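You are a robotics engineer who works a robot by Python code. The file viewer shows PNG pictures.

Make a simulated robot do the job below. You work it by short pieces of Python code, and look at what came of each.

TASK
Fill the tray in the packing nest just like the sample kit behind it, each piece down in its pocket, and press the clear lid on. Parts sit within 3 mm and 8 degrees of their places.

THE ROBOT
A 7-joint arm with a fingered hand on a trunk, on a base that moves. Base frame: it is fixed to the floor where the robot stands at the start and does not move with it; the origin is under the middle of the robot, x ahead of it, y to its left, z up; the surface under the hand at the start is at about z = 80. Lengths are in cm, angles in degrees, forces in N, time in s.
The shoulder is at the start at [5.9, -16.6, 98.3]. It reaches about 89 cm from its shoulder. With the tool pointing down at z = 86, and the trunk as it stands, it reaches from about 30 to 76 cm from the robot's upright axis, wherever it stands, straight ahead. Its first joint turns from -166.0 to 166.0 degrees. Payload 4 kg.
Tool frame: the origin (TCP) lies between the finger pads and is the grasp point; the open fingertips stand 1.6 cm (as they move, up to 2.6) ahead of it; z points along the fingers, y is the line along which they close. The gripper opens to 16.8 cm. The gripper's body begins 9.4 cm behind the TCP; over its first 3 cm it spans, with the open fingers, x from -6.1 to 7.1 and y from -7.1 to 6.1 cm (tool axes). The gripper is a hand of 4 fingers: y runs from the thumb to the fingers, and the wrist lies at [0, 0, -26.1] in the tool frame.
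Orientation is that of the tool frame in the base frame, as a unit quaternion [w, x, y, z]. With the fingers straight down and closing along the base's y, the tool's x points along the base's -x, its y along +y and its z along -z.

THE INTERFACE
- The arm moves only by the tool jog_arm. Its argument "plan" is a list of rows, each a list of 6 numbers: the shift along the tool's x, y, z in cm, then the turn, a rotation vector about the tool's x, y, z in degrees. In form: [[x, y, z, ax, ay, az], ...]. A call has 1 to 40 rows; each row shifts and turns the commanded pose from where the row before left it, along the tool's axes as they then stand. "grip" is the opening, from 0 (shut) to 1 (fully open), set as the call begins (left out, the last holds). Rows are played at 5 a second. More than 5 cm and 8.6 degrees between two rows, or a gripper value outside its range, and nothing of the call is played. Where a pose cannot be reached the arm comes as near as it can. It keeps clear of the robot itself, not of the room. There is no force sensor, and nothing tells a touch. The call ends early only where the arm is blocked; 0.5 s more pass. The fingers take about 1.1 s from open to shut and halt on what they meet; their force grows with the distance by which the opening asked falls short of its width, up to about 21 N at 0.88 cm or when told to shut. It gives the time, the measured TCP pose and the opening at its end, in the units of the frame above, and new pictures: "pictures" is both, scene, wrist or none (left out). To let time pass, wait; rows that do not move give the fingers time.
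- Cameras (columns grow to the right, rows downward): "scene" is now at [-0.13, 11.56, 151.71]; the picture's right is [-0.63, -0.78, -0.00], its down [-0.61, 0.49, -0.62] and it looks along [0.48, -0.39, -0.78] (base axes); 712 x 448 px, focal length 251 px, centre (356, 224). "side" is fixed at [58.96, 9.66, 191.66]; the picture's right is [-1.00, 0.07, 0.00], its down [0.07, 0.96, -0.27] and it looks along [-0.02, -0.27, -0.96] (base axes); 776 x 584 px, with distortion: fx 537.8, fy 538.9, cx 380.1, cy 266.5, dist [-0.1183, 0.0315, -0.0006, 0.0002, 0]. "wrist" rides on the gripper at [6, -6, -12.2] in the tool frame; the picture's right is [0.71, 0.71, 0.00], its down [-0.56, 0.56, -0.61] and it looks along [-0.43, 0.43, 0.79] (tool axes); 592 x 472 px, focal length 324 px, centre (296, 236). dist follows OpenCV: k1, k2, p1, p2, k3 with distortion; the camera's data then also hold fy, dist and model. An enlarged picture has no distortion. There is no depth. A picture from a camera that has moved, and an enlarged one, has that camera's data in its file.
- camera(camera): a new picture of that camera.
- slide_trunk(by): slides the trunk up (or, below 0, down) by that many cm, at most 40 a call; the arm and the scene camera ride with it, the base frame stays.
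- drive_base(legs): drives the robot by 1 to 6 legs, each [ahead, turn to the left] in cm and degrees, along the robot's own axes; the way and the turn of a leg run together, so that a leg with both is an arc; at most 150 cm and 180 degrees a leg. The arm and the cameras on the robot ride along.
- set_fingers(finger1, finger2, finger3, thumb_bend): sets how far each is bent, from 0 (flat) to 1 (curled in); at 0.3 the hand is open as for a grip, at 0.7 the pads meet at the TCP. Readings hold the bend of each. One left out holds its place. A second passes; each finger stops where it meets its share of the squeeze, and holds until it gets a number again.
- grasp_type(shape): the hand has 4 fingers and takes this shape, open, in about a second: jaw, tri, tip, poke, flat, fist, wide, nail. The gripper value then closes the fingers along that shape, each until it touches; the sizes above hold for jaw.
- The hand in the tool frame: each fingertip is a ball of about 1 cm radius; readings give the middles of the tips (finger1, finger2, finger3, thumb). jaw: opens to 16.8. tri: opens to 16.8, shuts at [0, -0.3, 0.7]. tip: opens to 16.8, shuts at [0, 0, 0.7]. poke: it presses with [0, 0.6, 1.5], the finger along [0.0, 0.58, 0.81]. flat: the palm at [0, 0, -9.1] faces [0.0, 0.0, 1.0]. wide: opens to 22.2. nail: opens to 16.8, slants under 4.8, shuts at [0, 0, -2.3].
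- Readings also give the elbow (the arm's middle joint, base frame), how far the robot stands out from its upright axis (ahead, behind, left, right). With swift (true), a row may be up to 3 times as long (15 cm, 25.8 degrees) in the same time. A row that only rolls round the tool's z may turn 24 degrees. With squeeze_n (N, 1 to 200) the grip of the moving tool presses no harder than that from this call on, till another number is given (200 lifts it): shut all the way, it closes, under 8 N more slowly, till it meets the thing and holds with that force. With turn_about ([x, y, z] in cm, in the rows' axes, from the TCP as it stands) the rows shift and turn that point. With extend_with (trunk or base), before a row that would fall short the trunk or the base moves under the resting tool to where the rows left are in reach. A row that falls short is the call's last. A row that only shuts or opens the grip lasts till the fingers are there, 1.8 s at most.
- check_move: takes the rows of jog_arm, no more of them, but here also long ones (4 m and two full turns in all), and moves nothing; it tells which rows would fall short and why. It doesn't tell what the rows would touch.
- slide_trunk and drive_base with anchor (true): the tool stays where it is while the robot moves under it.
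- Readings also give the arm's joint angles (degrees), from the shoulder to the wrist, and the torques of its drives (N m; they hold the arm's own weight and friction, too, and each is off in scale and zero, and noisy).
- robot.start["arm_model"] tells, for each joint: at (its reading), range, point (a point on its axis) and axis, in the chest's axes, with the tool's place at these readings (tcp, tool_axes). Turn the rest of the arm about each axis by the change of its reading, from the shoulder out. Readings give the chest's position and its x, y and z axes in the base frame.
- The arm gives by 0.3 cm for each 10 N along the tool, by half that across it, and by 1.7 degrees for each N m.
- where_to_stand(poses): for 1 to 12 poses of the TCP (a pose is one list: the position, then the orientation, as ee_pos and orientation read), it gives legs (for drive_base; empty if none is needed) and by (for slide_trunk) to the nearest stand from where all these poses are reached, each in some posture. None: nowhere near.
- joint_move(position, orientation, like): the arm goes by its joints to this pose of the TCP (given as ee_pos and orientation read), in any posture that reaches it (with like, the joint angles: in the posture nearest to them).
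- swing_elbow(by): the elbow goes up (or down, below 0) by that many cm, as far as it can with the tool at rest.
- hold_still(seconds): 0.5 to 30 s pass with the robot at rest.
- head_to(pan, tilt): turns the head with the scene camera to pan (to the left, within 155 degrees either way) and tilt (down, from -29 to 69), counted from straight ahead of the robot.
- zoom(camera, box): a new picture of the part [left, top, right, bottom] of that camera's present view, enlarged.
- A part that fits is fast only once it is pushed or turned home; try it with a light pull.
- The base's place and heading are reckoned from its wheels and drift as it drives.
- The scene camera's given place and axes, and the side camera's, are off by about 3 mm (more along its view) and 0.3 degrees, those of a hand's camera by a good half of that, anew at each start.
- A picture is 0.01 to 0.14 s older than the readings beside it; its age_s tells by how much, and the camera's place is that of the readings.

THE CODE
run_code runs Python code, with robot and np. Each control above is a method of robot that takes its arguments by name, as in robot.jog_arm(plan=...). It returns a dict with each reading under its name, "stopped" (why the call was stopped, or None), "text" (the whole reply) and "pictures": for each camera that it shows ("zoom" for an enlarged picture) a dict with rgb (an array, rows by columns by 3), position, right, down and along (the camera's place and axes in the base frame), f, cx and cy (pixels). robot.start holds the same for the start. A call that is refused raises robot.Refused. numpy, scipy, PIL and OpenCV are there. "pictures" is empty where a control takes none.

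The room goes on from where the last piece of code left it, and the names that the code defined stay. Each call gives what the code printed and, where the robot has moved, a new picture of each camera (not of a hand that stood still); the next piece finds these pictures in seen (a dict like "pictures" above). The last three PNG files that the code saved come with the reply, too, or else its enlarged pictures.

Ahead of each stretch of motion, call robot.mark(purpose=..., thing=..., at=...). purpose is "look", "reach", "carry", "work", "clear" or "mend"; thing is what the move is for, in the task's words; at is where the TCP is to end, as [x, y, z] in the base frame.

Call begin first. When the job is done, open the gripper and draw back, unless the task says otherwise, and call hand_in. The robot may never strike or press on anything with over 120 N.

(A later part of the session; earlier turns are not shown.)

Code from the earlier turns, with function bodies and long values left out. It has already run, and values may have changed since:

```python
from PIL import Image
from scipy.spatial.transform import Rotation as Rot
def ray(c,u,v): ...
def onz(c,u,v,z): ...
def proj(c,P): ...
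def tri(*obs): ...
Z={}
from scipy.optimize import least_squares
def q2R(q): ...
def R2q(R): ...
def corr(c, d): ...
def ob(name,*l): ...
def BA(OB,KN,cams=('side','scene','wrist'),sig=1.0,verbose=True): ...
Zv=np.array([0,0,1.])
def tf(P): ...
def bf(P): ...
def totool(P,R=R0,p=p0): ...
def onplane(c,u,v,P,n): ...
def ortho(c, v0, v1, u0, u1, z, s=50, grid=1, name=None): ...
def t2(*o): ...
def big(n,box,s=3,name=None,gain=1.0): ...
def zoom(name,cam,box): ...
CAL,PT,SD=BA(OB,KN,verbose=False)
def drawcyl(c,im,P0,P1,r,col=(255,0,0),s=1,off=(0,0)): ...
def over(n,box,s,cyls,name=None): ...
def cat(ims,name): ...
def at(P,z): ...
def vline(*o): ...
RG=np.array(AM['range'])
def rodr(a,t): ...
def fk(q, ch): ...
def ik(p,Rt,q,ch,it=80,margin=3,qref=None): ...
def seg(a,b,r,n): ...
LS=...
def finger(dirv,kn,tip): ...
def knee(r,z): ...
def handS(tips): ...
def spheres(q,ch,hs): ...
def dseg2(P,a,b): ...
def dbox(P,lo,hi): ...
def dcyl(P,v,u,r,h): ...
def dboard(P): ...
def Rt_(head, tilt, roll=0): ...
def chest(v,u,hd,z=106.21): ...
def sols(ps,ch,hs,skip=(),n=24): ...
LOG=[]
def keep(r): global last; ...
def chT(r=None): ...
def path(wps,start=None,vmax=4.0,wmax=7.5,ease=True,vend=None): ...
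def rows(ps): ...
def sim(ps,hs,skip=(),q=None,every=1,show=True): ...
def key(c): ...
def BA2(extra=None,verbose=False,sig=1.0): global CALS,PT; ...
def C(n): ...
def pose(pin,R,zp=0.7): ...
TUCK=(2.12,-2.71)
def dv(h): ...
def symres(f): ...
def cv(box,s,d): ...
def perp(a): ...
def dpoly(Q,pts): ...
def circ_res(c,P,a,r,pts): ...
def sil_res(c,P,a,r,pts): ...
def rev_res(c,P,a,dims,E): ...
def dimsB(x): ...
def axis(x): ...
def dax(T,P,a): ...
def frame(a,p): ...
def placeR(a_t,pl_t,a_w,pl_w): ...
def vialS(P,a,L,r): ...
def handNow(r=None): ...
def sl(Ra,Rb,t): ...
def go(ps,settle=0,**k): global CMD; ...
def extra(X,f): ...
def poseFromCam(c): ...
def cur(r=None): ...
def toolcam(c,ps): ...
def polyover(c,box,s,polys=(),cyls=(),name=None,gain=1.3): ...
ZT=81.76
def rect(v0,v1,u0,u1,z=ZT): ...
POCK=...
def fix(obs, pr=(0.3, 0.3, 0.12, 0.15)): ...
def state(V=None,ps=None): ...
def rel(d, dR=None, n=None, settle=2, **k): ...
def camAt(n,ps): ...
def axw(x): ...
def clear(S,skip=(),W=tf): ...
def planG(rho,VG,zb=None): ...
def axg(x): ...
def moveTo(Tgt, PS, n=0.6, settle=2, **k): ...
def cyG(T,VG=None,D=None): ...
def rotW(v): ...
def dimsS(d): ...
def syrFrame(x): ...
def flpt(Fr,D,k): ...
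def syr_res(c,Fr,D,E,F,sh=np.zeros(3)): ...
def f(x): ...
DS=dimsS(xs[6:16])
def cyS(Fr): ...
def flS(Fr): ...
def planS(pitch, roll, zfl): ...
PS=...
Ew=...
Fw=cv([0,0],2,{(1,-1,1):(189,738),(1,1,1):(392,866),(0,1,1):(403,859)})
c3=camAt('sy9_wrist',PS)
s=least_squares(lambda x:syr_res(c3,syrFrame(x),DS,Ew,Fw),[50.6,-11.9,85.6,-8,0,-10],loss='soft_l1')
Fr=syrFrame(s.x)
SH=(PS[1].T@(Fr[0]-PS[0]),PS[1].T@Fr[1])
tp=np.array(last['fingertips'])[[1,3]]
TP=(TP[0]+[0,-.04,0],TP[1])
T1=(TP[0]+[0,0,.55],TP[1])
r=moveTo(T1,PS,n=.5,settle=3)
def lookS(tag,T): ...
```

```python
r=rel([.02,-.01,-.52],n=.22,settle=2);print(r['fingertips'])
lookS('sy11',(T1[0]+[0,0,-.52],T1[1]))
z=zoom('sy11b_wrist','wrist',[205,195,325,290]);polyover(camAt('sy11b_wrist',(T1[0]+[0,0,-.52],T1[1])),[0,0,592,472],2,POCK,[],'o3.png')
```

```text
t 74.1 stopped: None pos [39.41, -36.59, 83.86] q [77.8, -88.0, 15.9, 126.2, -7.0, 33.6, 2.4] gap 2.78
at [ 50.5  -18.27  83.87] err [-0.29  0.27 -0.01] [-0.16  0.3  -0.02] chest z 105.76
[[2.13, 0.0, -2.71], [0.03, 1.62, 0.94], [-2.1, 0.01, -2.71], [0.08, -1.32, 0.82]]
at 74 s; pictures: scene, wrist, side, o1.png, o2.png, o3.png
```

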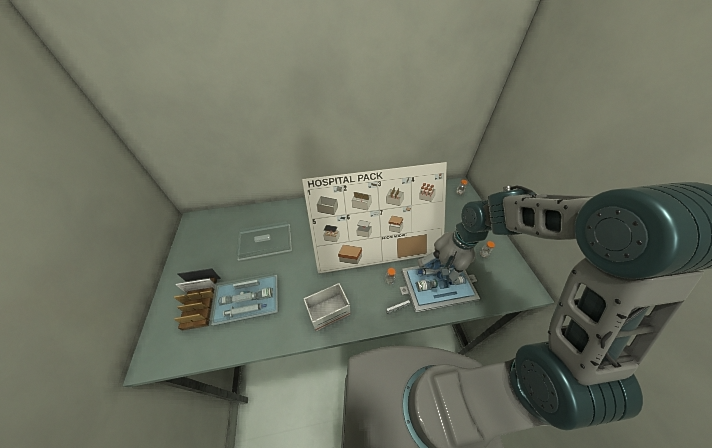

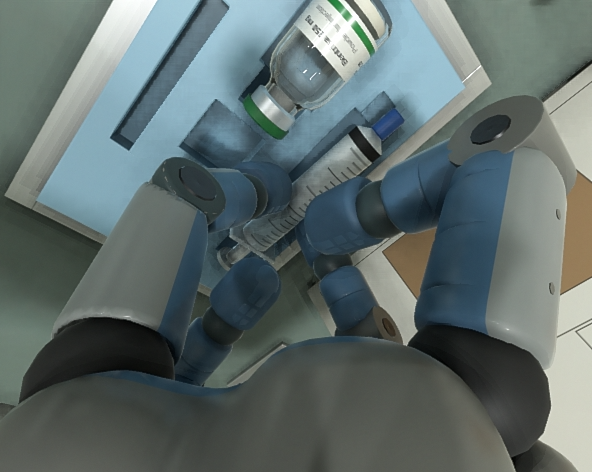

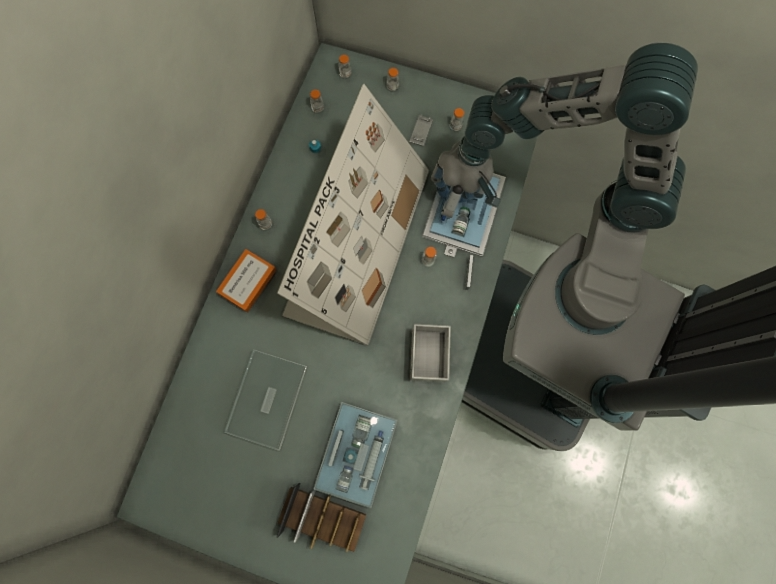

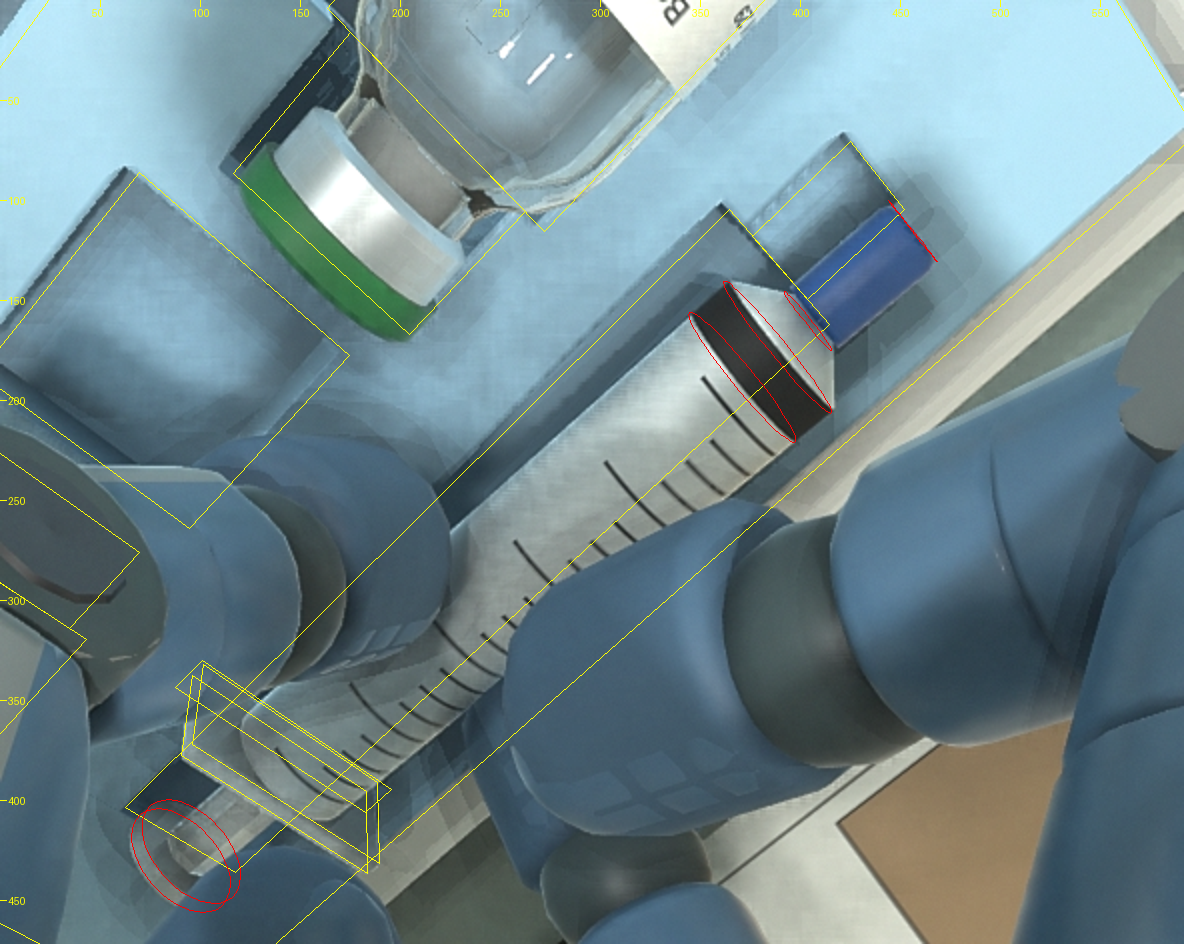

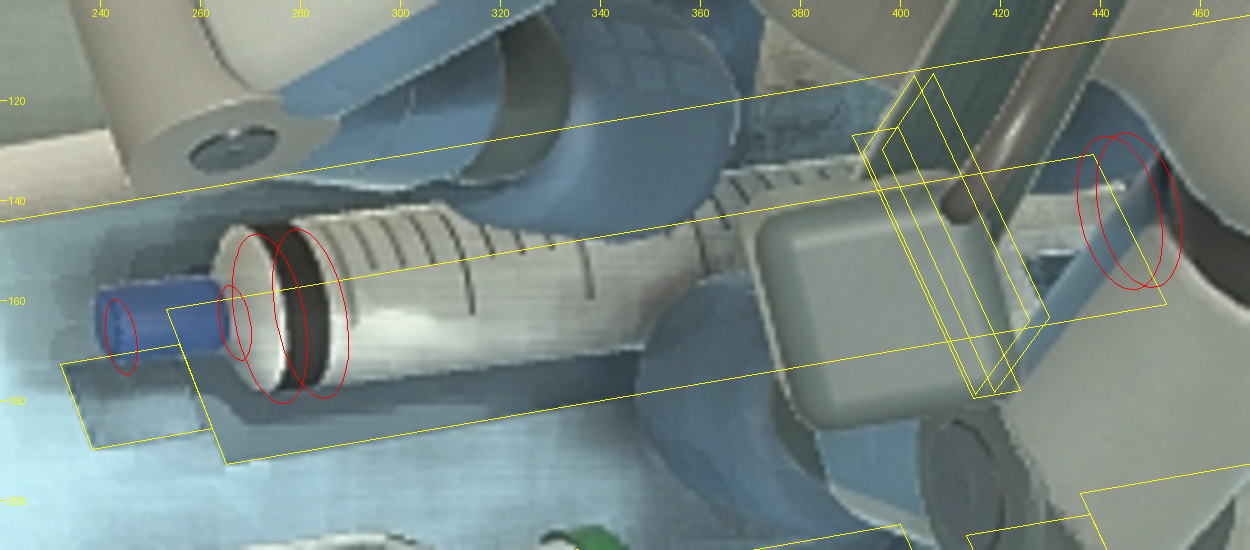

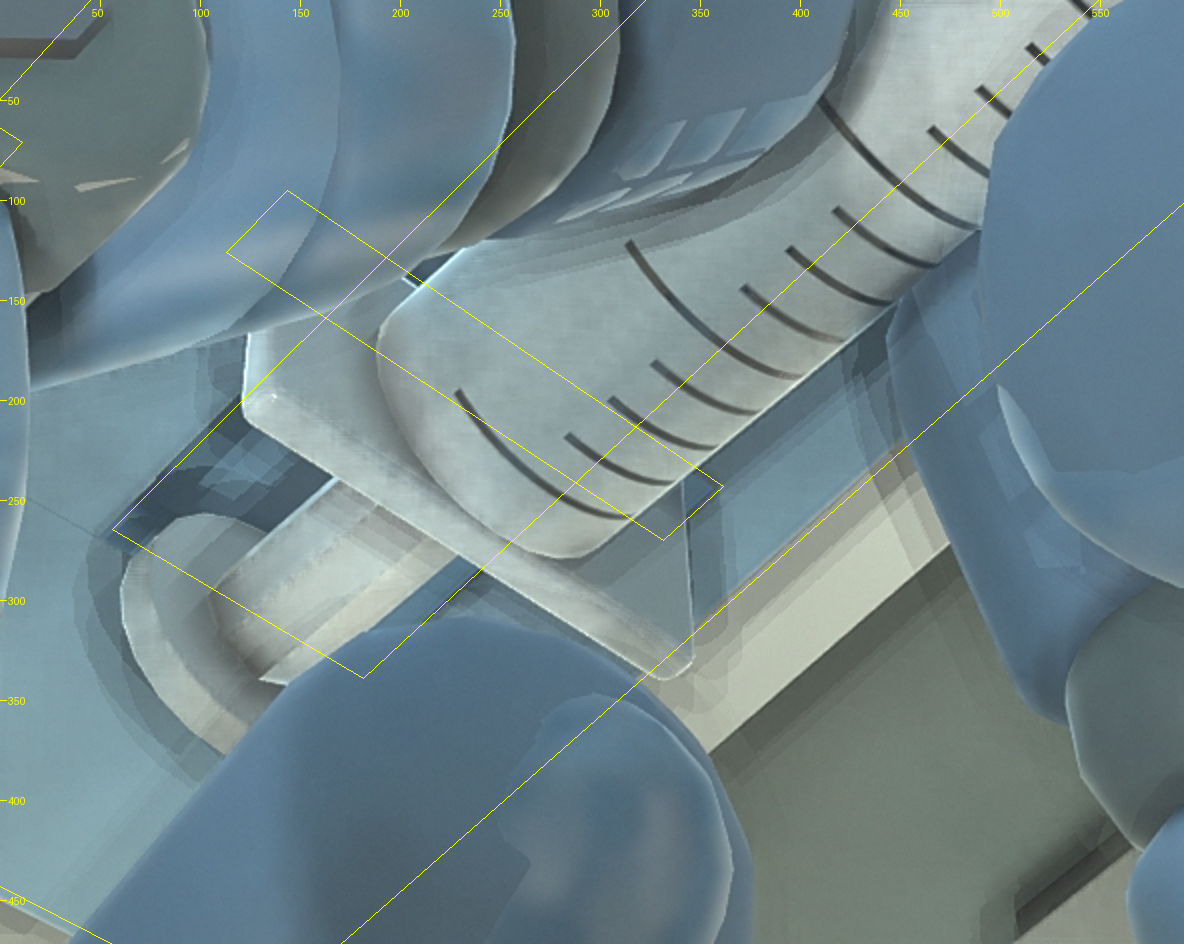

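```python
PS=fix([('sy11_wrist',(45.1,-16.8,ZT),63,83),('sy11_wrist',(47.85,-16.8,ZT),168.5,172),('sy11_wrist',(49.74,-12.98,ZT),360,101.5),('sy11_wrist',(50.15,-11.68,ZT),421.5,65.5),('sy11_wrist','pg4',109,82),('sy11b_wrist','ps2',53,266)])
Ew=cv([0,0],2,dict(tip=[(893,205),(915,230),(937,258)],r1=[(727,282),(745,322),(785,368),(833,409)],r2=[(690,315),(707,353),(748,400),(795,440)],sil=[(650,352),(470,512),(760,467)]))
Eb=cv([0,0],2,dict(disc=[(121,590),(150,680),(222,752)],sil=[(440,272),(960,247),(620,530)]));Fb=cv([0,0],2,{(1,-1,1):(247,416),(0,-1,1):(275,395),(1,1,1):(665,682),(0,1,1):(695,662)})
Ec=cv([220,100],5,dict(tip=[(96,305),(105,345)],r1=[(250,228),(280,280),(287,340),(278,388)],r2=[(285,222),(320,270),(330,330),(318,385)],sil=[(400,207),(760,168),(400,375),(620,352)]))
c3=camAt('sy11_wrist',PS);c4=camAt('sy11b_wrist',PS);c2=C('sy11_scene')
for w in(0,2):
    s=least_squares(lambda x:np.r_[syr_res(c3,syrFrame(x),DS,Ew,{}),.5*syr_res(c4,syrFrame(x),DS,Eb,Fb),w*syr_res(c2,syrFrame(x),DS,Ec,{})],[50.6,-11.9,83.2,-5,0,0],loss='soft_l1');Fr=syrFrame(s.x)
    print(s.x,s.fun.std(),'flange bottom corners',[flpt(Fr,DS,(k,a,-1)) for k in(0,1) for a in(1,-1)],'disc',Fr[0]+Fr[1][:,0]*11.42)
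print(np.array(last['fingertips'])[[1,3]]@PS[1].T+PS[0])
```

```text
fix [ 0.16 -0.02  0.04  0.06  0.09 -0.21] res [-0.3  0.6  1.4  3.2  0.5 -2.1 -0.  -1.2  1.9  1.4 -1.9 -1. ]
[ 50.86 -11.9   83.07  -4.71  -0.79   1.62] 0.8446593498941614 flange bottom corners [array([ 52.18, -21.03,  81.51]), array([ 49.25, -20.99,  81.59]), array([ 52.18, -21.24,  81.49]), array([ 49.25, -21.21,  81.57])] disc [ 50.7  -23.28  82.14]
[ 50.97 -11.9   82.82  -3.31  -1.4    2.18] 1.2680843664061314 flange bottom corners [array([ 52.18, -21.07,  81.46]), array([ 49.26, -21.01,  81.57]), array([ 52.18, -21.29,  81.45]), array([ 49.25, -21.23,  81.56])] disc [ 50.69 -23.3   82.16]
[[ 52.35 -18.2   83.09]
 [ 49.41 -18.11  83.  ]]
at 74 s; pictures: none, as the robot has not moved
```

```python
r=rel([-.13,0,0],dR=[0,0,.5],settle=1)
robot.mark(purpose='clear',thing='syringe',at=list(bf([50.5,-18.2,90]).round(1)))
r=keep(robot.set_fingers(finger2=0.635,thumb_bend=0.635));print(r['fingertips'])
z=zoom('sy12_wrist','wrist',[190,60,460,280]);z=zoom('sy12_scene','scene',[378,245,498,320])
FrIn=syrFrame([50.65,-11.81,82.03,0,0,0])
polyover(C('sy12_wrist'),[0,0,592,472],2,POCK+flS(FrIn),cyS(FrIn),'o1.png');polyover(C('sy12_scene'),[220,100,470,210],5,POCK+flS(FrIn),cyS(FrIn),'o2.png')
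```

```text
t 75.0 stopped: None pos [39.38, -36.6, 83.86] q [77.9, -88.0, 15.8, 126.3, -7.0, 33.5, 1.6] gap 2.77
at [ 50.62 -18.14  83.92] err [-0.04  0.4   0.04] [-0.23  0.04  0.23] chest z 105.76
t 76.3 stopped: None pos [39.36, -36.58, 83.85] q [77.9, -88.0, 15.8, 126.3, -7.1, 33.6, 1.6] gap 3.1
[[2.13, 0.0, -2.71], [-0.04, 2.22, 0.95], [-2.1, 0.01, -2.71], [-0.01, -2.4, 0.73]]
at 76 s; pictures: scene, wrist, side, o1.png, o2.png
```

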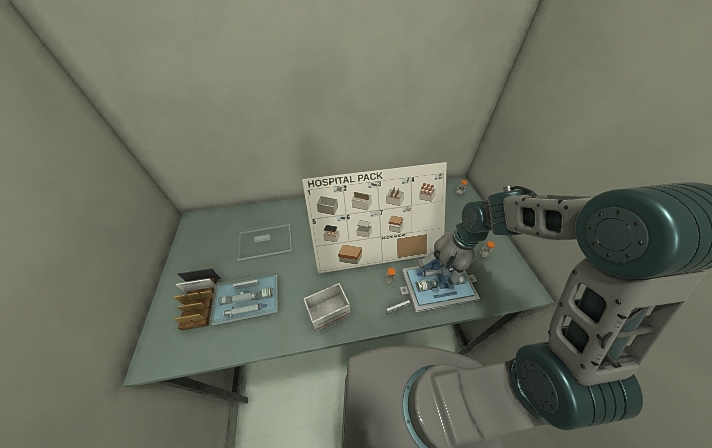

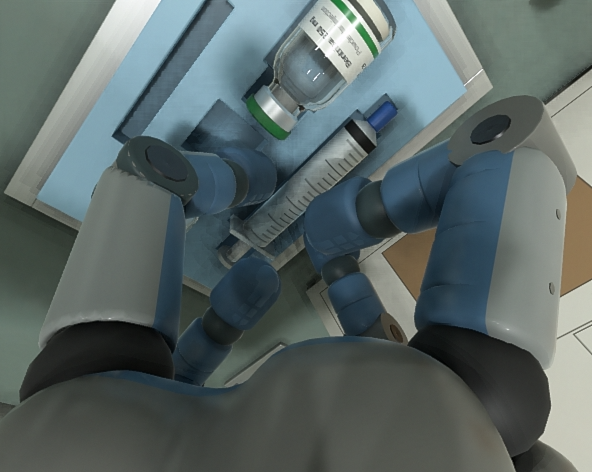

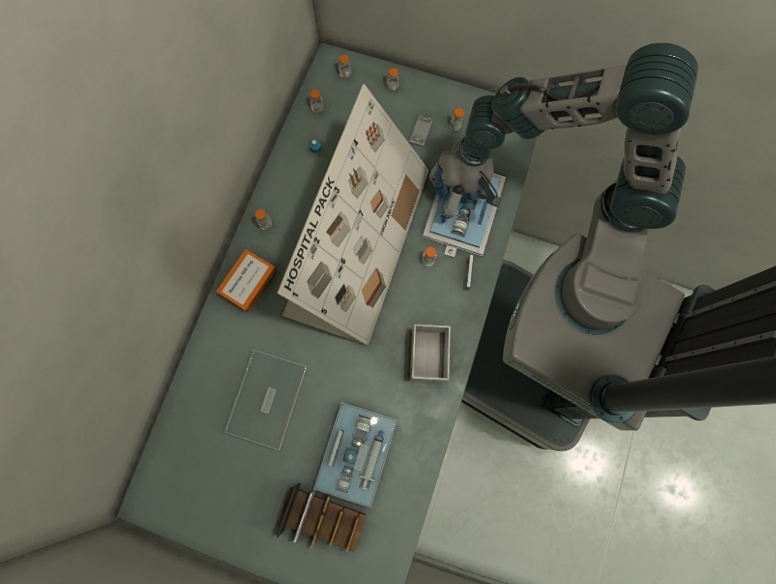

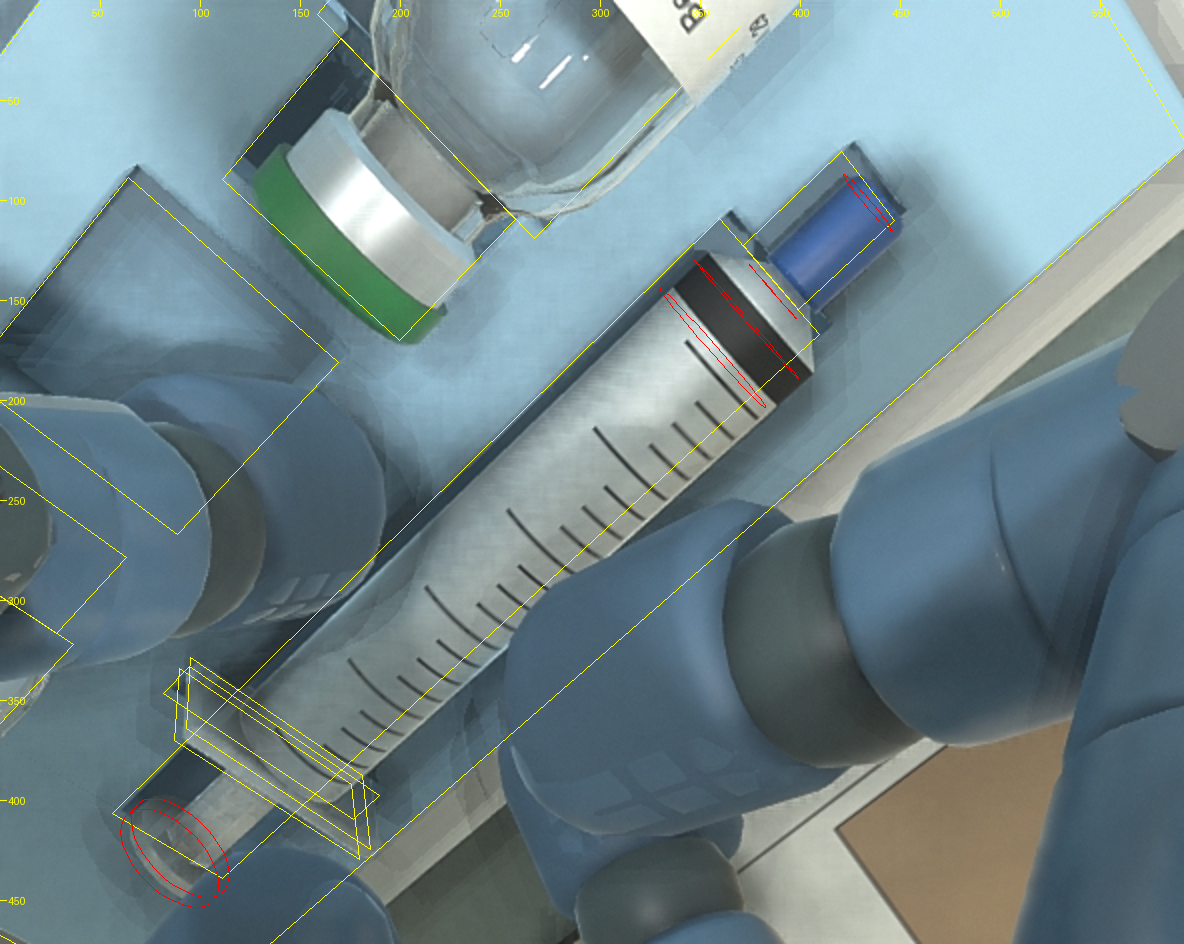

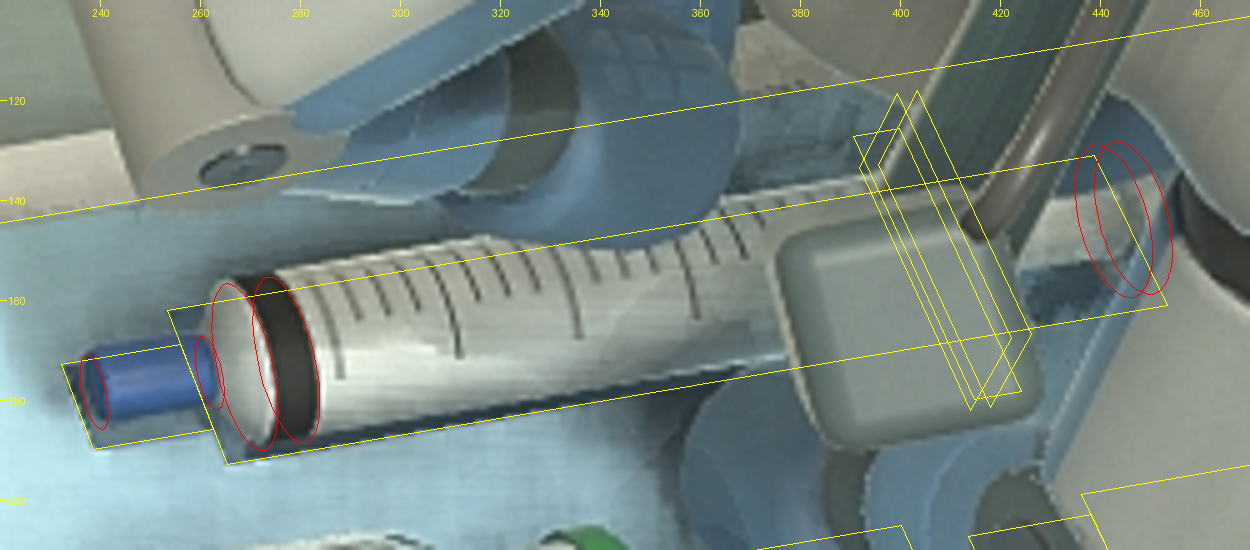

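```python
import inspect
print(TUCK)
print({k:tf(v).round(2) for k,v in PT.items()})
```

```text
(2.12, -2.71)
{'A': array([ 52.85, -25.98,  81.75]), 'B': array([ 41.73, -25.99,  81.75]), 'C': array([41.71, -9.04, 81.76]), 'bolt1': array([ 47.31, -28.6 ,  80.57]), 'bolt2': array([47.29, -6.42, 80.59]), 'orange': array([51.26, -3.08, 85.87]), 'green': array([ 69.09, -31.19,  85.85]), 'or1': array([ 54.97, -36.65,  85.85]), 'or2': array([ 72.43, -41.97,  85.88]), 'or3': array([ 84.52, -41.77,  85.88]), 'blue': array([90.4 , 35.93, 84.53]), 'bx1': array([49.81, 12.5 , 86.83]), 'bx2': array([43.01, 10.65, 87.09]), 'bx3': array([40.2 , 20.66, 86.88]), 'bx4': array([47.04, 22.58, 86.77]), 'bd_tr': array([ 72.45, -23.27, 106.31]), 'bd_tl': array([ 72.39,  18.53, 106.53]), 'bd_bl': array([57.52, 18.5 , 80.6 ]), 'bd_br': array([ 57.45, -23.29,  80.58]), 'br1': array([ 61.36, -17.3 ,  87.44]), 'br2': array([ 57.98, -17.31,  81.45]), 'br3': array([57.99, -7.45, 81.48]), 'lf1': array([42.82, -6.31, 82.73]), 'lf2': array([41.51,  0.53, 82.67]), 'ad': array([ 84.03, -20.37,  82.9 ]), 'sy_tip': array([ 62.35, -27.45,  81.56]), 'sy_end': array([ 62.28, -38.8 ,  81.72]), 'st1': array([ 60.5 , -29.01,  80.31]), 'st2': array([ 60.52, -36.35,  80.35]), 'cap3': array([ 45.33, -23.9 , 115.49]), 'D2': array([52.88, -9.03, 81.76]), 'L1': array([79.6 , 27.27, 80.79]), 'L2': array([67.9 , 26.67, 80.82]), 'L3': array([67.13, 44.15, 80.86]), 'L4': array([78.92, 44.71, 80.82]), 'H1': array([73.11, 33.3 , 84.34]), 'H2': array([72.86, 38.21, 84.36]), 'pb1': array([ 47.85, -24.98,  81.76]), 'pb2': array([ 45.49, -24.95,  81.76]), 'pa1': array([ 47.84, -19.54,  81.76]), 'pa3': array([ 45.11, -16.8 ,  81.77]), 'ps1': array([ 51.56, -23.29,  81.76]), 'ps2': array([ 49.74, -23.28,  81.76]), 'pn1': array([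 47.61, -20.17,  81.77]), 'pn2': array([ 45.72, -20.16,  81.76]), 'pl1': array([ 43.6 , -13.93,  81.76]), 'pl2': array([ 42.75, -13.94,  81.76]), 'pl3': array([ 42.77, -21.1 ,  81.76]), 'pl4': array([ 43.61, -21.1 ,  81.76]), 'pg1': array([ 48.46, -10.04,  81.76]), 'pg2': array([ 45.48, -10.06,  81.76]), 'pg3': array([ 48.16, -16.19,  81.76]), 'pg4': array([ 45.78, -16.18,  81.76])}
at 76 s; pictures: none, as the robot has not moved
```

```python
for cam in ['side','scene','wrist']:
    Z['now_'+cam]=dict(robot.camera(camera=cam)['pictures'][cam],cam=cam)
    Image.fromarray(Z['now_'+cam]['rgb']).save('now_%s.png'%cam)
```

```text
at 76 s; pictures: now_side.png, now_scene.png, now_wrist.png
```

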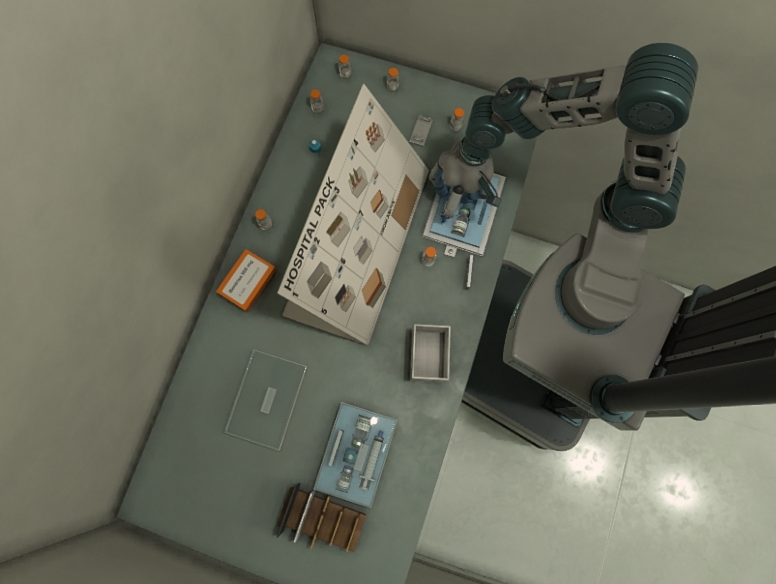

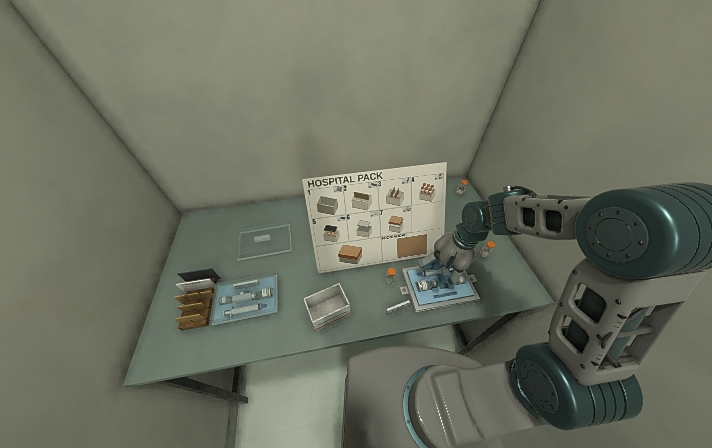

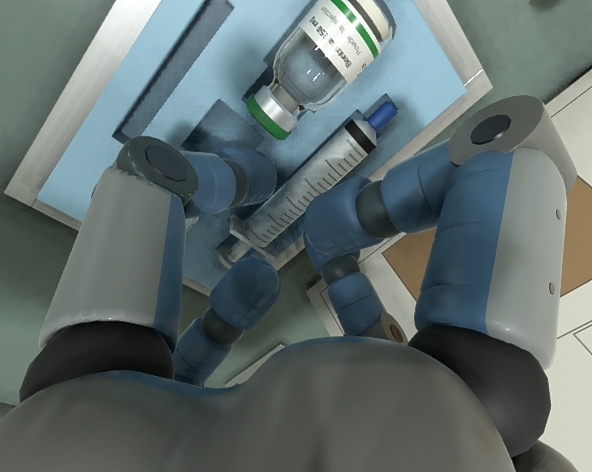

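```python
print(cyS, flS if 'flS' in globals() else None)
AD=np.array([84.03,-20.37,80.1])
print('table z?', [ (k,tf(PT[k])[2].round(2)) for k in ['st1','st2','bolt1','bd_bl','L1','ad']])
hs=handS([TUCK,(3.4,0.7),TUCK,(3.4,0.7)])
for head,tilt in [(60,20),(65,20),(70,20),(75,20),(70,25),(80,22),(90,20),(90,25)]:
    RA=Rt_(head,tilt,180)
    G=pose(AD+[0,0,1.45],RA,0.8)
    p0,R0=CMD
    wps=[(p0+[0,0,3.5],R0),(np.array([52.5,-25,94.]),sl(R0,RA,.25)),(np.array([63,-35.5,96.]),sl(R0,RA,.6)),(np.array([77,-32,95.]),sl(R0,RA,.9)),(G[0]-RA[:,2]*5,RA),G]
    ps=path(wps,start=CMD)
    q=np.array(last['joint angles'],float);ch=chT();res=[]
    for i,p in enumerate(ps):
        q,ok=ik(*p,q,ch,margin=1);a,h=spheres(q,ch,hs)
        res.append((ok,clear(a,(),W=lambda x:x)[0],clear(h,('adapter','tray','blueIn','greenIn','table'),W=lambda x:x)[0]))
    print(head,tilt,len(ps),all(r[0] for r in res),min(r[1] for r in res),min(r[2] for r in res),q.round(),res[-1])
```

```text
<function cyS at 0x7f959ae18040> <function flS at 0x7f959ae18360>
table z? [('st1', np.float64(80.31)), ('st2', np.float64(80.35)), ('bolt1', np.float64(80.57)), ('bd_bl', np.float64(80.6)), ('L1', np.float64(80.79)), ('ad', np.float64(82.9))]
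60 20 19 False (0.44, 'wallR') (0.26, 'board') [ 28. -20.  60.  56. -36.  55.  41.] (True, (1.47, 'board'), (2.96, 'board'))
65 20 19 False (-0.21, 'wallR') (0.56, 'board') [ 27. -18.  64.  49. -41.  59.  41.] (True, (2.26, 'board'), (2.84, 'board'))
70 20 19 False (-0.63, 'wallR') (0.5, 'board') [ 17.  -5.  66.  46. -47.  62.  38.] (True, (2.77, 'board'), (2.78, 'board'))
75 20 19 False (-0.5, 'wallR') (0.06, 'board') [ 13.   2.  69.  40. -53.  66.  38.] (False, (2.57, 'board'), (2.5, 'board'))
70 25 19 False (-2.29, 'wallR') (-0.14, 'board') [ 14.   3.  72.  37. -61.  62.  47.] (False, (3.74, 'board'), (2.67, 'board'))
80 22 19 False (-1.96, 'wallR') (-0.71, 'board') [ 16.  -1.  69.  42. -54.  66.  34.] (False, (3.28, 'board'), (1.22, 'board'))
90 20 19 False (-0.99, 'wallR') (-0.21, 'board') [  2.  16.  75.  30. -64.  75.  31.] (False, (2.05, 'board'), (-0.21, 'board'))
90 25 19 False (-2.27, 'wallR') (-1.38, 'board') [  6.  14.  75.  32. -67.  73.  31.] (False, (3.29, 'board'), (-1.38, 'board'))
at 76 s; pictures: none, as the robot has not moved
```

```python
print(RG); print(chT())
print({i:s.round(1).tolist() for i,s in LS.items()})
RA=Rt_(60,20,180)
G=pose(AD+[0,0,1.45],RA,0.8)
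wps=[(p0+[0,0,3.5],R0),(np.array([52.5,-25,94.]),sl(R0,RA,.25)),(np.array([63,-35.5,96.]),sl(R0,RA,.6)),(np.array([77,-32,95.]),sl(R0,RA,.9)),(G[0]-RA[:,2]*5,RA),G]
ps=path(wps,start=CMD)
sim(ps,hs,skip=('tray','blueIn','greenIn'))
for s in sols(G,chT(),hs,skip=('adapter','table'),n=40)[:30:3]: print(s[0],s[1][:2],s[2].round())
```

```text
[[-164.  164.]
 [-135.  135.]
 [ -84.  118.]
 [   2.  147.]
 [ -84.   84.]
 [-115.  115.]
 [-172.  172.]]
(array([ 12.01,  -2.73, 105.76]), array([[ 0.98,  0.22,  0.  ],
       [-0.22,  0.98,  0.  ],
       [ 0.  ,  0.  ,  1.  ]]))
{2: [[5.9, -16.6, 0.0, 6.0], [6.2, -16.9, 5.3, 6.0], [6.4, -17.2, 10.6, 6.0], [6.7, -17.6, 15.8, 6.0], [6.9, -17.9, 21.1, 6.0], [7.2, -18.2, 26.4, 6.0], [3.6, -18.4, 0.0, 7.0], [8.3, -14.7, 0.0, 7.0]], 3: [[4.8, -20.0, 26.4, 6.8], [7.2, -18.2, 26.4, 6.8], [9.6, -16.3, 26.4, 6.8], [8.7, -20.2, 30.3, 5.2], [10.8, -22.8, 30.3, 5.2], [12.9, -25.5, 30.3, 5.2], [15.1, -28.2, 30.3, 5.2], [17.2, -30.8, 30.3, 5.2], [20.2, -34.8, 27.8, 5.2], [20.2, -34.8, 30.3, 5.2], [20.2, -34.8, 32.8, 5.2]], 4: [[20.2, -34.8, 30.3, 4.5], [22.5, -37.7, 30.3, 4.5], [24.9, -40.6, 30.4, 4.5], [23.3, -41.9, 30.4, 4.7], [24.9, -40.6, 30.4, 4.7], [26.4, -39.4, 30.4, 4.7]], 5: [[24.9, -40.6, 30.4, 4.0], [24.9, -40.6, 27.1, 4.0], [24.9, -40.6, 23.7, 4.0], [24.9, -40.6, 20.4, 4.0]]}
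0 [ 50.67 -18.54  83.88] True [ 78. -88.  16. 127.  -7.  33.   2.] (12.55, 'board') [(1.72, 'table'), (3.15, 'board')]
1 [ 50.67 -18.54  85.6 ] True [ 78. -88.  13. 126.  -7.  37.   2.] (13.42, 'board') [(3.44, 'table'), (4.01, 'board')]
2 [ 50.81 -19.17  89.31] True [ 79. -86.   8. 123. -10.  44.   4.] (15.18, 'board') [(5.75, 'board'), (7.15, 'table')]
3 [ 51.44 -21.72  92.06] True [ 80. -81.   7. 118. -13.  50.   4.] (16.06, 'board') [(6.58, 'board'), (9.91, 'table')]
4 [ 52.45 -24.87  93.95] True [ 80. -75.   9. 112. -18.  55.   5.] (14.12, 'wallR') [(6.9, 'board'), (11.03, 'or1')]
5 [ 54.22 -28.15  94.82] True [ 79. -68.  14. 104. -22.  59.   6.] (10.34, 'wallR') [(7.4, 'board'), (9.86, 'or1')]
6 [ 56.47 -31.19  95.39] True [ 76. -60.  19.  96. -27.  62.   8.] (6.89, 'wallR') [(8.65, 'board'), (8.9, 'or1')]
7 [ 59.18 -33.86  95.79] True [ 72. -52.  25.  87. -34.  65.  13.] (3.81, 'wallR') [(6.49, 'wallR'), (8.05, 'board')]
8 [ 62.59 -35.48  96.  ] True [ 65. -41.  31.  78. -42.  68.  21.] (1.72, 'wallR') [(4.92, 'wallR'), (6.81, 'board')]
9 [ 66.4  -35.2   95.93] True [ 56. -31.  36.  70. -49.  69.  30.] (0.86, 'wallR') [(5.04, 'board'), (5.26, 'wallR')]
10 [ 70.16 -34.46  95.74] True [ 43. -17.  41.  62. -58.  71.  40.] (0.44, 'wallR') [(4.4, 'board'), (6.07, 'wallR')]
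11 [ 73.82 -33.4   95.44] False [ 24.   7.  48.  51. -72.  72.  52.] (0.59, 'wallR') [(5.22, 'board'), (7.37, 'wallR')]
12 [ 77.26 -31.82  94.93] False [ 22.   6.  53.  45. -72.  73.  57.] (1.71, 'wallR') [(3.27, 'board'), (8.35, 'wallR')]
13 [ 79.53 -29.14  93.47] False [ 13.  14.  56.  42. -73.  71.  60.] (4.3, 'wallR') [(0.26, 'board'), (6.88, 'or4')]
14 [ 81.06 -26.28  91.46] False [ 18.   3.  57.  44. -63.  68.  57.] (5.06, 'board') [(1.88, 'board'), (4.64, 'or4')]
15 [ 82.3  -23.59  89.03] True [ 25. -11.  55.  52. -49.  63.  49.] (4.53, 'board') [(4.06, 'or4'), (4.22, 'board')]
16 [ 83.32 -21.61  85.95] True [ 27. -17.  57.  55. -41.  59.  45.] (3.45, 'board') [(2.15, 'adapter'), (3.82, 'or4')]
17 [ 83.76 -20.84  83.42] True [ 28. -19.  59.  56. -37.  56.  42.] (1.98, 'board') [(0.9, 'adapter'), (1.56, 'table')]
18 [ 83.89 -20.61  82.3 ] True [ 28. -20.  60.  56. -36.  55.  41.] (1.47, 'board') [(0.44, 'table'), (0.88, 'adapter')]
(1.98, 'board') [(2.97, 'board'), (3.19, 'or4')] [ 38. -32.  67.  43. -41.  59.  49.]
(1.64, 'board') [(2.97, 'board'), (3.19, 'or4')] [ 37. -30.  79.  20. -58.  67.  67.]
(1.42, 'board') [(2.97, 'board'), (3.19, 'or4')] [ 27. -19.  60.  57. -36.  55.  40.]
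(1.23, 'board') [(2.96, 'board'), (3.19, 'or4')] [ 23. -14.  59.  59. -35.  54.  38.]
(1.08, 'board') [(2.97, 'board'), (3.19, 'or4')] [ 20.  -9.  58.  61. -35.  54.  37.]
(0.59, 'board') [(2.97, 'board'), (3.19, 'or4')] [-13.  35.  64.  49. -44.  61.  36.]
(0.42, 'board') [(2.97, 'board'), (3.19, 'or4')] [ -9.  30.  61.  54. -41.  59.  34.]
(0.39, 'board') [(2.97, 'board'), (3.2, 'or4')] [ -7.  26.  60.  57. -40.  58.  33.]
at 76 s; pictures: none, as the robot has not moved
```

```python
for r in LOG[-32:]:
    p,R=cur(r); 
    print(r['clock'],p.round(1),'z',R[:,2].round(2),'x',R[:,0].round(2),np.round(r['joint angles']),'elbow',tf(r['elbow']).round(0),'ch',r['chest position'][2])
for head in (40,50,60,70,80):
  for tilt in (20,24,28):
    RA=Rt_(head,tilt,180);G=pose(AD+[0,0,1.45],RA,0.8)
    o=[]
    for q0 in ([38,-32,60,55,-41,59,49],[20,-9,58,61,-35,54,37],[55,-55,55,55,-35,54,37]):
        q,ok=ik(*G,q0,chT(),margin=1);a,h=spheres(q,chT(),hs)
        o.append((ok,clear(a,(),W=lambda x:x)[0],q.round().tolist()))
    print(head,tilt,clear(h,('adapter','table'),W=lambda x:x)[0],o[0],o[1][:2],o[2][:2])
```

```text
26.1 [87.2 35.2 90.3] z [ 0.62  0.25 -0.74] x [-0.69 -0.28 -0.67] [ -8. -50.  53.  64.  17.  22. -79.] elbow [ 51.  11. 119.] ch 106.58
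31.3 [ 48.  -22.5  86.3] z [-0.13 -0.55 -0.82] x [-0.01 -0.83  0.56] [  40.  -83.   14.  140.   36.   46. -168.] elbow [ 36. -12. 130.] ch 105.94
32.8 [ 47.6 -22.4  84.5] z [-0.13 -0.55 -0.82] x [-0.01 -0.83  0.56] [  43.  -87.   18.  139.   34.   43. -165.] elbow [ 37. -12. 130.] ch 106.18
34.1 [ 47.8 -22.4  83.6] z [-0.13 -0.56 -0.82] x [-0.02 -0.83  0.56] [  43.  -87.   20.  139.   33.   42. -164.] elbow [ 38. -11. 129.] ch 106.18
34.6 [ 47.8 -22.5  83.6] z [-0.13 -0.55 -0.82] x [-0.01 -0.83  0.56] [  44.  -87.   20.  139.   33.   41. -164.] elbow [ 38. -11. 129.] ch 106.17
35.9 [ 47.9 -22.6  83.6] z [-0.13 -0.56 -0.82] x [-0.02 -0.83  0.56] [  44.  -87.   20.  139.   33.   41. -164.] elbow [ 38. -11. 130.] ch 106.18
39.8 [ 66.7 -31.9  89.8] z [ 0.79  0.1  -0.6 ] x [-0.6  -0.08 -0.8 ] [  77.  -56.   27.  125.  -32.  -14. -126.] elbow [ 31. -29. 128.] ch 106.29
41.1 [ 66.7 -31.9  89.8] z [ 0.79  0.1  -0.6 ] x [-0.6  -0.08 -0.8 ] [  77.  -56.   27.  125.  -32.  -14. -126.] elbow [ 31. -29. 128.] ch 106.29
42.4 [ 68.6 -31.3  85.9] z [ 0.79  0.1  -0.6 ] x [-0.6  -0.08 -0.8 ] [  75.  -56.   35.  122.  -32.  -20. -128.] elbow [ 34. -30. 126.] ch 106.29
43.0 [ 68.4 -31.3  86. ] z [ 0.79  0.1  -0.6 ] x [-0.6  -0.08 -0.8 ] [  75.  -56.   35.  122.  -32.  -20. -128.] elbow [ 34. -30. 126.] ch 106.29
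44.3 [ 68.4 -31.3  86. ] z [ 0.79  0.1  -0.6 ] x [-0.6  -0.08 -0.8 ] [  75.  -56.   35.  122.  -32.  -20. -128.] elbow [ 34. -30. 126.] ch 106.29
45.6 [ 68.4 -31.3  86. ] z [ 0.79  0.1  -0.6 ] x [-0.6  -0.08 -0.8 ] [  75.  -56.   35.  122.  -32.  -20. -128.] elbow [ 34. -30. 126.] ch 106.29
46.9 [ 66.6 -32.   91.6] z [ 0.79  0.1  -0.6 ] x [-0.6  -0.08 -0.8 ] [  77.  -56.   24.  125.  -32.  -11. -125.] elbow [ 29. -28. 129.] ch 106.29
51.6 [ 46.5 -15.5  86. ] z [ 0.22  0.46 -0.86] x [0.11 0.87 0.49] [ 84. -71.  13. 139. -34.  24.  -0.] elbow [ 24. -25. 131.] ch 106.24
52.9 [ 46.1 -15.4  84.8] z [ 0.24  0.5  -0.83] x [0.12 0.83 0.54] [ 87. -72.  18. 138. -36.  21.  -3.] elbow [ 25. -26. 130.] ch 106.15
54.2 [ 46.1 -15.6  83.7] z [ 0.24  0.5  -0.83] x [0.12 0.83 0.54] [ 87. -71.  21. 138. -36.  19.  -4.] elbow [ 26. -26. 129.] ch 106.15
56.1 [ 46.2 -16.   83.8] z [ 0.24  0.39 -0.89] x [0.12 0.9  0.43] [ 88. -80.  14. 139. -28.  19.   1.] elbow [ 24. -24. 130.] ch 105.49
57.4 [ 46.2 -15.7  83.9] z [ 0.24  0.39 -0.89] x [0.12 0.9  0.43] [ 92. -84.  15. 136. -28.  20.   3.] elbow [ 23. -24. 129.] ch 105.21
58.0 [ 46.  -15.5  83.8] z [ 0.24  0.39 -0.89] x [0.12 0.9  0.43] [ 92. -85.  15. 137. -28.  20.   2.] elbow [ 23. -23. 130.] ch 105.22
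59.2 [ 46.  -15.4  83.7] z [ 0.24  0.39 -0.89] x [0.12 0.9  0.43] [ 92. -85.  15. 137. -28.  20.   2.] elbow [ 23. -23. 130.] ch 105.22
62.0 [ 62.2 -33.8  86.8] z [-0.  0. -1.] x [-0.  1.  0.] [ 67. -62.  35.  88.   0.  58. -18.] elbow [ 37. -26. 126.] ch 105.94
62.9 [ 62.2 -33.8  86.8] z [-0.  0. -1.] x [-0.  1.  0.] [ 68. -62.  35.  88.   0.  58. -18.] elbow [ 38. -26. 125.] ch 105.94
64.4 [ 62.3 -33.9  82.7] z [ 0.  0. -1.] x [-0.  1.  0.] [ 71. -66.  41.  87.  -0.  52. -18.] elbow [ 39. -26. 124.] ch 106.22
64.7 [ 62.4 -33.9  82.8] z [ 0.  0. -1.] x [-0.  1.  0.] [ 71. -66.  41.  87.  -0.  52. -18.] elbow [ 39. -26. 124.] ch 106.22
66.0 [ 62.  -33.9  83. ] z [-0.  0. -1.] x [0. 1. 0.] [ 71. -66.  41.  87.   0.  52. -18.] elbow [ 38. -26. 124.] ch 106.23
67.9 [ 60.9 -33.8  89.2] z [ 0.  0. -1.] x [-0.  1.  0.] [ 71. -66.  32.  88.  -0.  60. -18.] elbow [ 36. -26. 127.] ch 106.22
70.2 [ 50.3 -18.3  86.1] z [ 0.21  0.14 -0.97] x [-0.    0.99  0.15] [ 84. -90.  10. 131. -11.  28.   1.] elbow [ 24. -21. 131.] ch 105.76
71.0 [ 50.3 -18.4  86.1] z [ 0.21  0.14 -0.97] x [-0.    0.99  0.15] [ 84. -90.  10. 131. -11.  28.   1.] elbow [ 24. -21. 131.] ch 105.76
72.7 [ 50.5 -18.4  84.4] z [ 0.08  0.1  -0.99] x [0.01 1.   0.1 ] [ 78. -88.  15. 126.  -7.  35.   2.] elbow [ 28. -21. 130.] ch 105.76
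74.1 [ 50.6 -18.3  83.9] z [ 0.08  0.1  -0.99] x [0.01 1.   0.1 ] [ 78. -88.  16. 126.  -7.  34.   2.] elbow [ 28. -21. 130.] ch 105.76
75.0 [ 50.5 -18.3  83.9] z [ 0.08  0.1  -0.99] x [-0.01  1.    0.1 ] [ 78. -88.  16. 126.  -7.  34.   2.] elbow [ 28. -21. 130.] ch 105.76
76.3 [ 50.5 -18.3  83.8] z [ 0.07  0.1  -0.99] x [-0.01  1.    0.1 ] [ 78. -88.  16. 126.  -7.  34.   2.] elbow [ 28. -21. 130.] ch 105.76
40 20 (1.8, 'or4') (True, (-0.69, 'board'), [44.0, -44.0, 58.0, 60.0, -24.0, 47.0, 57.0]) (True, (-0.38, 'board')) (True, (-0.76, 'board'))
40 24 (1.62, 'or4') (True, (-1.5, 'board'), [47.0, -45.0, 57.0, 62.0, -27.0, 42.0, 57.0]) (True, (-1.23, 'board')) (True, (-1.56, 'board'))
40 28 (1.45, 'or4') (True, (-1.39, 'board'), [49.0, -46.0, 57.0, 65.0, -29.0, 38.0, 57.0]) (True, (-1.25, 'board')) (True, (-1.41, 'board'))
50 20 (2.35, 'or4') (True, (0.63, 'board'), [40.0, -37.0, 61.0, 55.0, -30.0, 52.0, 50.0]) (True, (0.24, 'board')) (True, (0.57, 'board'))
50 24 (2.07, 'or4') (True, (0.33, 'board'), [42.0, -37.0, 61.0, 57.0, -34.0, 48.0, 51.0]) (True, (0.55, 'board')) (True, (0.26, 'board'))
50 28 (1.81, 'or4') (True, (0.67, 'board'), [44.0, -37.0, 61.0, 58.0, -37.0, 44.0, 51.0]) (True, (0.81, 'board')) (True, (0.63, 'board'))
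60 20 (2.97, 'board') (True, (1.94, 'board'), [35.0, -29.0, 64.0, 48.0, -38.0, 57.0, 46.0]) (True, (1.09, 'board')) (True, (2.01, 'board'))
60 24 (2.79, 'or4') (True, (2.11, 'board'), [35.0, -27.0, 65.0, 49.0, -43.0, 54.0, 47.0]) (True, (2.3, 'board')) (True, (2.07, 'board'))
60 28 (2.4, 'or4') (True, (2.63, 'board'), [35.0, -25.0, 66.0, 49.0, -48.0, 51.0, 48.0]) (True, (2.76, 'board')) (True, (2.62, 'board'))
70 20 (2.76, 'board') (True, (2.98, 'board'), [23.0, -12.0, 69.0, 40.0, -50.0, 64.0, 43.0]) (True, (2.66, 'board')) (True, (2.99, 'board'))
70 24 (2.71, 'board') (False, (3.71, 'board'), [14.0, 3.0, 72.0, 37.0, -60.0, 62.0, 47.0]) (False, (3.71, 'board')) (False, (3.71, 'board'))
70 28 (2.28, 'board') (False, (3.96, 'board'), [18.0, -1.0, 71.0, 41.0, -60.0, 58.0, 45.0]) (False, (3.96, 'board')) (False, (3.92, 'board'))
80 20 (1.53, 'board') (False, (2.56, 'board'), [10.0, 6.0, 72.0, 34.0, -58.0, 70.0, 37.0]) (False, (2.23, 'board')) (False, (2.59, 'board'))
80 24 (0.4, 'board') (False, (3.6, 'board'), [10.0, 8.0, 74.0, 32.0, -64.0, 69.0, 40.0]) (False, (2.93, 'board')) (False, (3.53, 'board'))
80 28 (-0.59, 'board') (False, (3.91, 'board'), [12.0, 9.0, 75.0, 33.0, -68.0, 67.0, 41.0]) (False, (3.34, 'board')) (False, (3.46, 'board'))
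at 76 s; pictures: none, as the robot has not moved
```

```python
def Rl(lh,tilt,xh):
    # lean toward heading lh by tilt, tool x toward heading xh
    ax=np.cross(-Zv,dv(lh))
    return Rot.from_rotvec(ax*np.radians(tilt)).as_matrix()@Rt_(xh,0,180)
print(np.abs(Rl(60,24,60)-Rt_(60,24,180)).max())
RA=Rt_(62,24,180);G=pose(AD+[0,0,1.45],RA,0.8)
PRE=(G[0]+[-0.6,-1.1,4.0],RA)
wps=[(p0+[0,0,3.5],R0),(np.array([52.3,-25,91.]),Rl(40,8,88)),(np.array([62,-34.8,91.5]),Rl(5,12,82)),(np.array([75,-33.8,91.]),Rl(8,22,74)),(np.array([81.8,-27,89.5]),Rl(36,24,66)),PRE]
ps=path(wps,start=CMD)
q=sim(ps,hs,skip=('tray','blueIn','greenIn'))
sim(path([G],start=PRE),hs,skip=('tray',),q=q)
r=robot.check_move(plan=rows(ps));print(r['text'])
```

```text
2.220446049250313e-16
0 [ 50.67 -18.54  83.88] True [ 78. -88.  16. 127.  -7.  33.   2.] (12.55, 'board') [(1.72, 'table'), (3.15, 'board')]
1 [ 50.67 -18.54  85.61] True [ 78. -88.  13. 126.  -7.  37.   2.] (13.42, 'board') [(3.45, 'table'), (4.02, 'board')]
2 [ 50.9  -19.71  88.99] True [ 79. -86.   8. 123.  -8.  43.   2.] (15.03, 'board') [(5.52, 'board'), (6.8, 'table')]
3 [ 51.69 -23.1   90.58] True [ 80. -82.   9. 119.  -9.  47.  -2.] (15.33, 'board') [(5.64, 'board'), (8.35, 'table')]
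4 [ 53.06 -26.62  91.13] True [ 81. -77.  11. 115. -10.  48.  -6.] (14.27, 'wallR') [(5.67, 'board'), (8.34, 'or1')]
5 [ 55.13 -29.85  91.31] True [ 80. -73.  15. 110.  -9.  48.  -8.] (11.51, 'wallR') [(6.5, 'or1'), (6.75, 'board')]
6 [ 57.7  -32.7   91.43] True [ 78. -68.  19. 104.  -9.  49.  -9.] (9.13, 'wallR') [(4.08, 'or1'), (6.94, 'board')]
7 [ 60.96 -34.66  91.5 ] True [ 75. -65.  23.  97.  -9.  49.  -8.] (7.72, 'wallR') [(3.72, 'or1'), (5.1, 'board')]
8 [ 64.79 -34.74  91.47] True [ 72. -62.  27.  92. -10.  48.  -4.] (7.54, 'wallR') [(3.09, 'board'), (5.9, 'or1')]
9 [ 68.63 -34.53  91.35] True [ 69. -59.  31.  87. -12.  46.  -0.] (7.47, 'wallR') [(2.81, 'board'), (6.37, 'wallR')]
10 [ 72.45 -34.17  91.17] True [ 65. -56.  35.  82. -14.  45.   4.] (7.6, 'wallR') [(4.38, 'board'), (6.77, 'wallR')]
11 [ 76.18 -33.39  90.89] True [ 61. -51.  39.  75. -18.  45.  10.] (7.19, 'board') [(2.49, 'board'), (6.81, 'or2')]
12 [ 79.12 -30.99  90.44] True [ 55. -45.  45.  68. -24.  49.  19.] (5.87, 'board') [(0.99, 'board'), (4.96, 'or4')]
13 [ 81.33 -27.93  89.77] True [ 49. -39.  49.  63. -31.  50.  28.] (4.66, 'board') [(1.44, 'board'), (3.23, 'or4')]
14 [ 82.65 -24.85  88.45] True [ 41. -30.  54.  56. -40.  55.  39.] (4.32, 'board') [(2.96, 'or4'), (3.63, 'board')]
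15 [ 83.19 -22.68  86.96] True [ 33. -21.  59.  51. -48.  58.  47.] (4.2, 'board') [(3.06, 'adapter'), (3.62, 'or4')]
16 [ 83.28 -21.76  86.28] True [ 29. -16.  61.  48. -52.  59.  50.] (3.9, 'board') [(2.43, 'adapter'), (3.84, 'or4')]
0 [ 83.28 -21.76  86.28] True [ 29. -16.  61.  48. -52.  59.  50.] (3.91, 'board') [(2.43, 'adapter'), (3.84, 'or4')]
1 [ 83.58 -21.21  84.28] True [ 31. -19.  63.  49. -48.  57.  47.] (2.97, 'board') [(1.08, 'adapter'), (2.44, 'table')]
2 [ 83.88 -20.66  82.28] True [ 31. -22.  65.  50. -45.  55.  45.] (2.5, 'board') [(0.44, 'table'), (0.89, 'adapter')]
every row is in reach
fingertips at the last pose, as now bent (base frame): [[68.9, -51.6, 89.4], [69.9, -53.6, 85.2], [65.9, -54.1, 87.7], [66.9, -50.1, 85.5]]
at 76 s; pictures: scene, wrist, side
```

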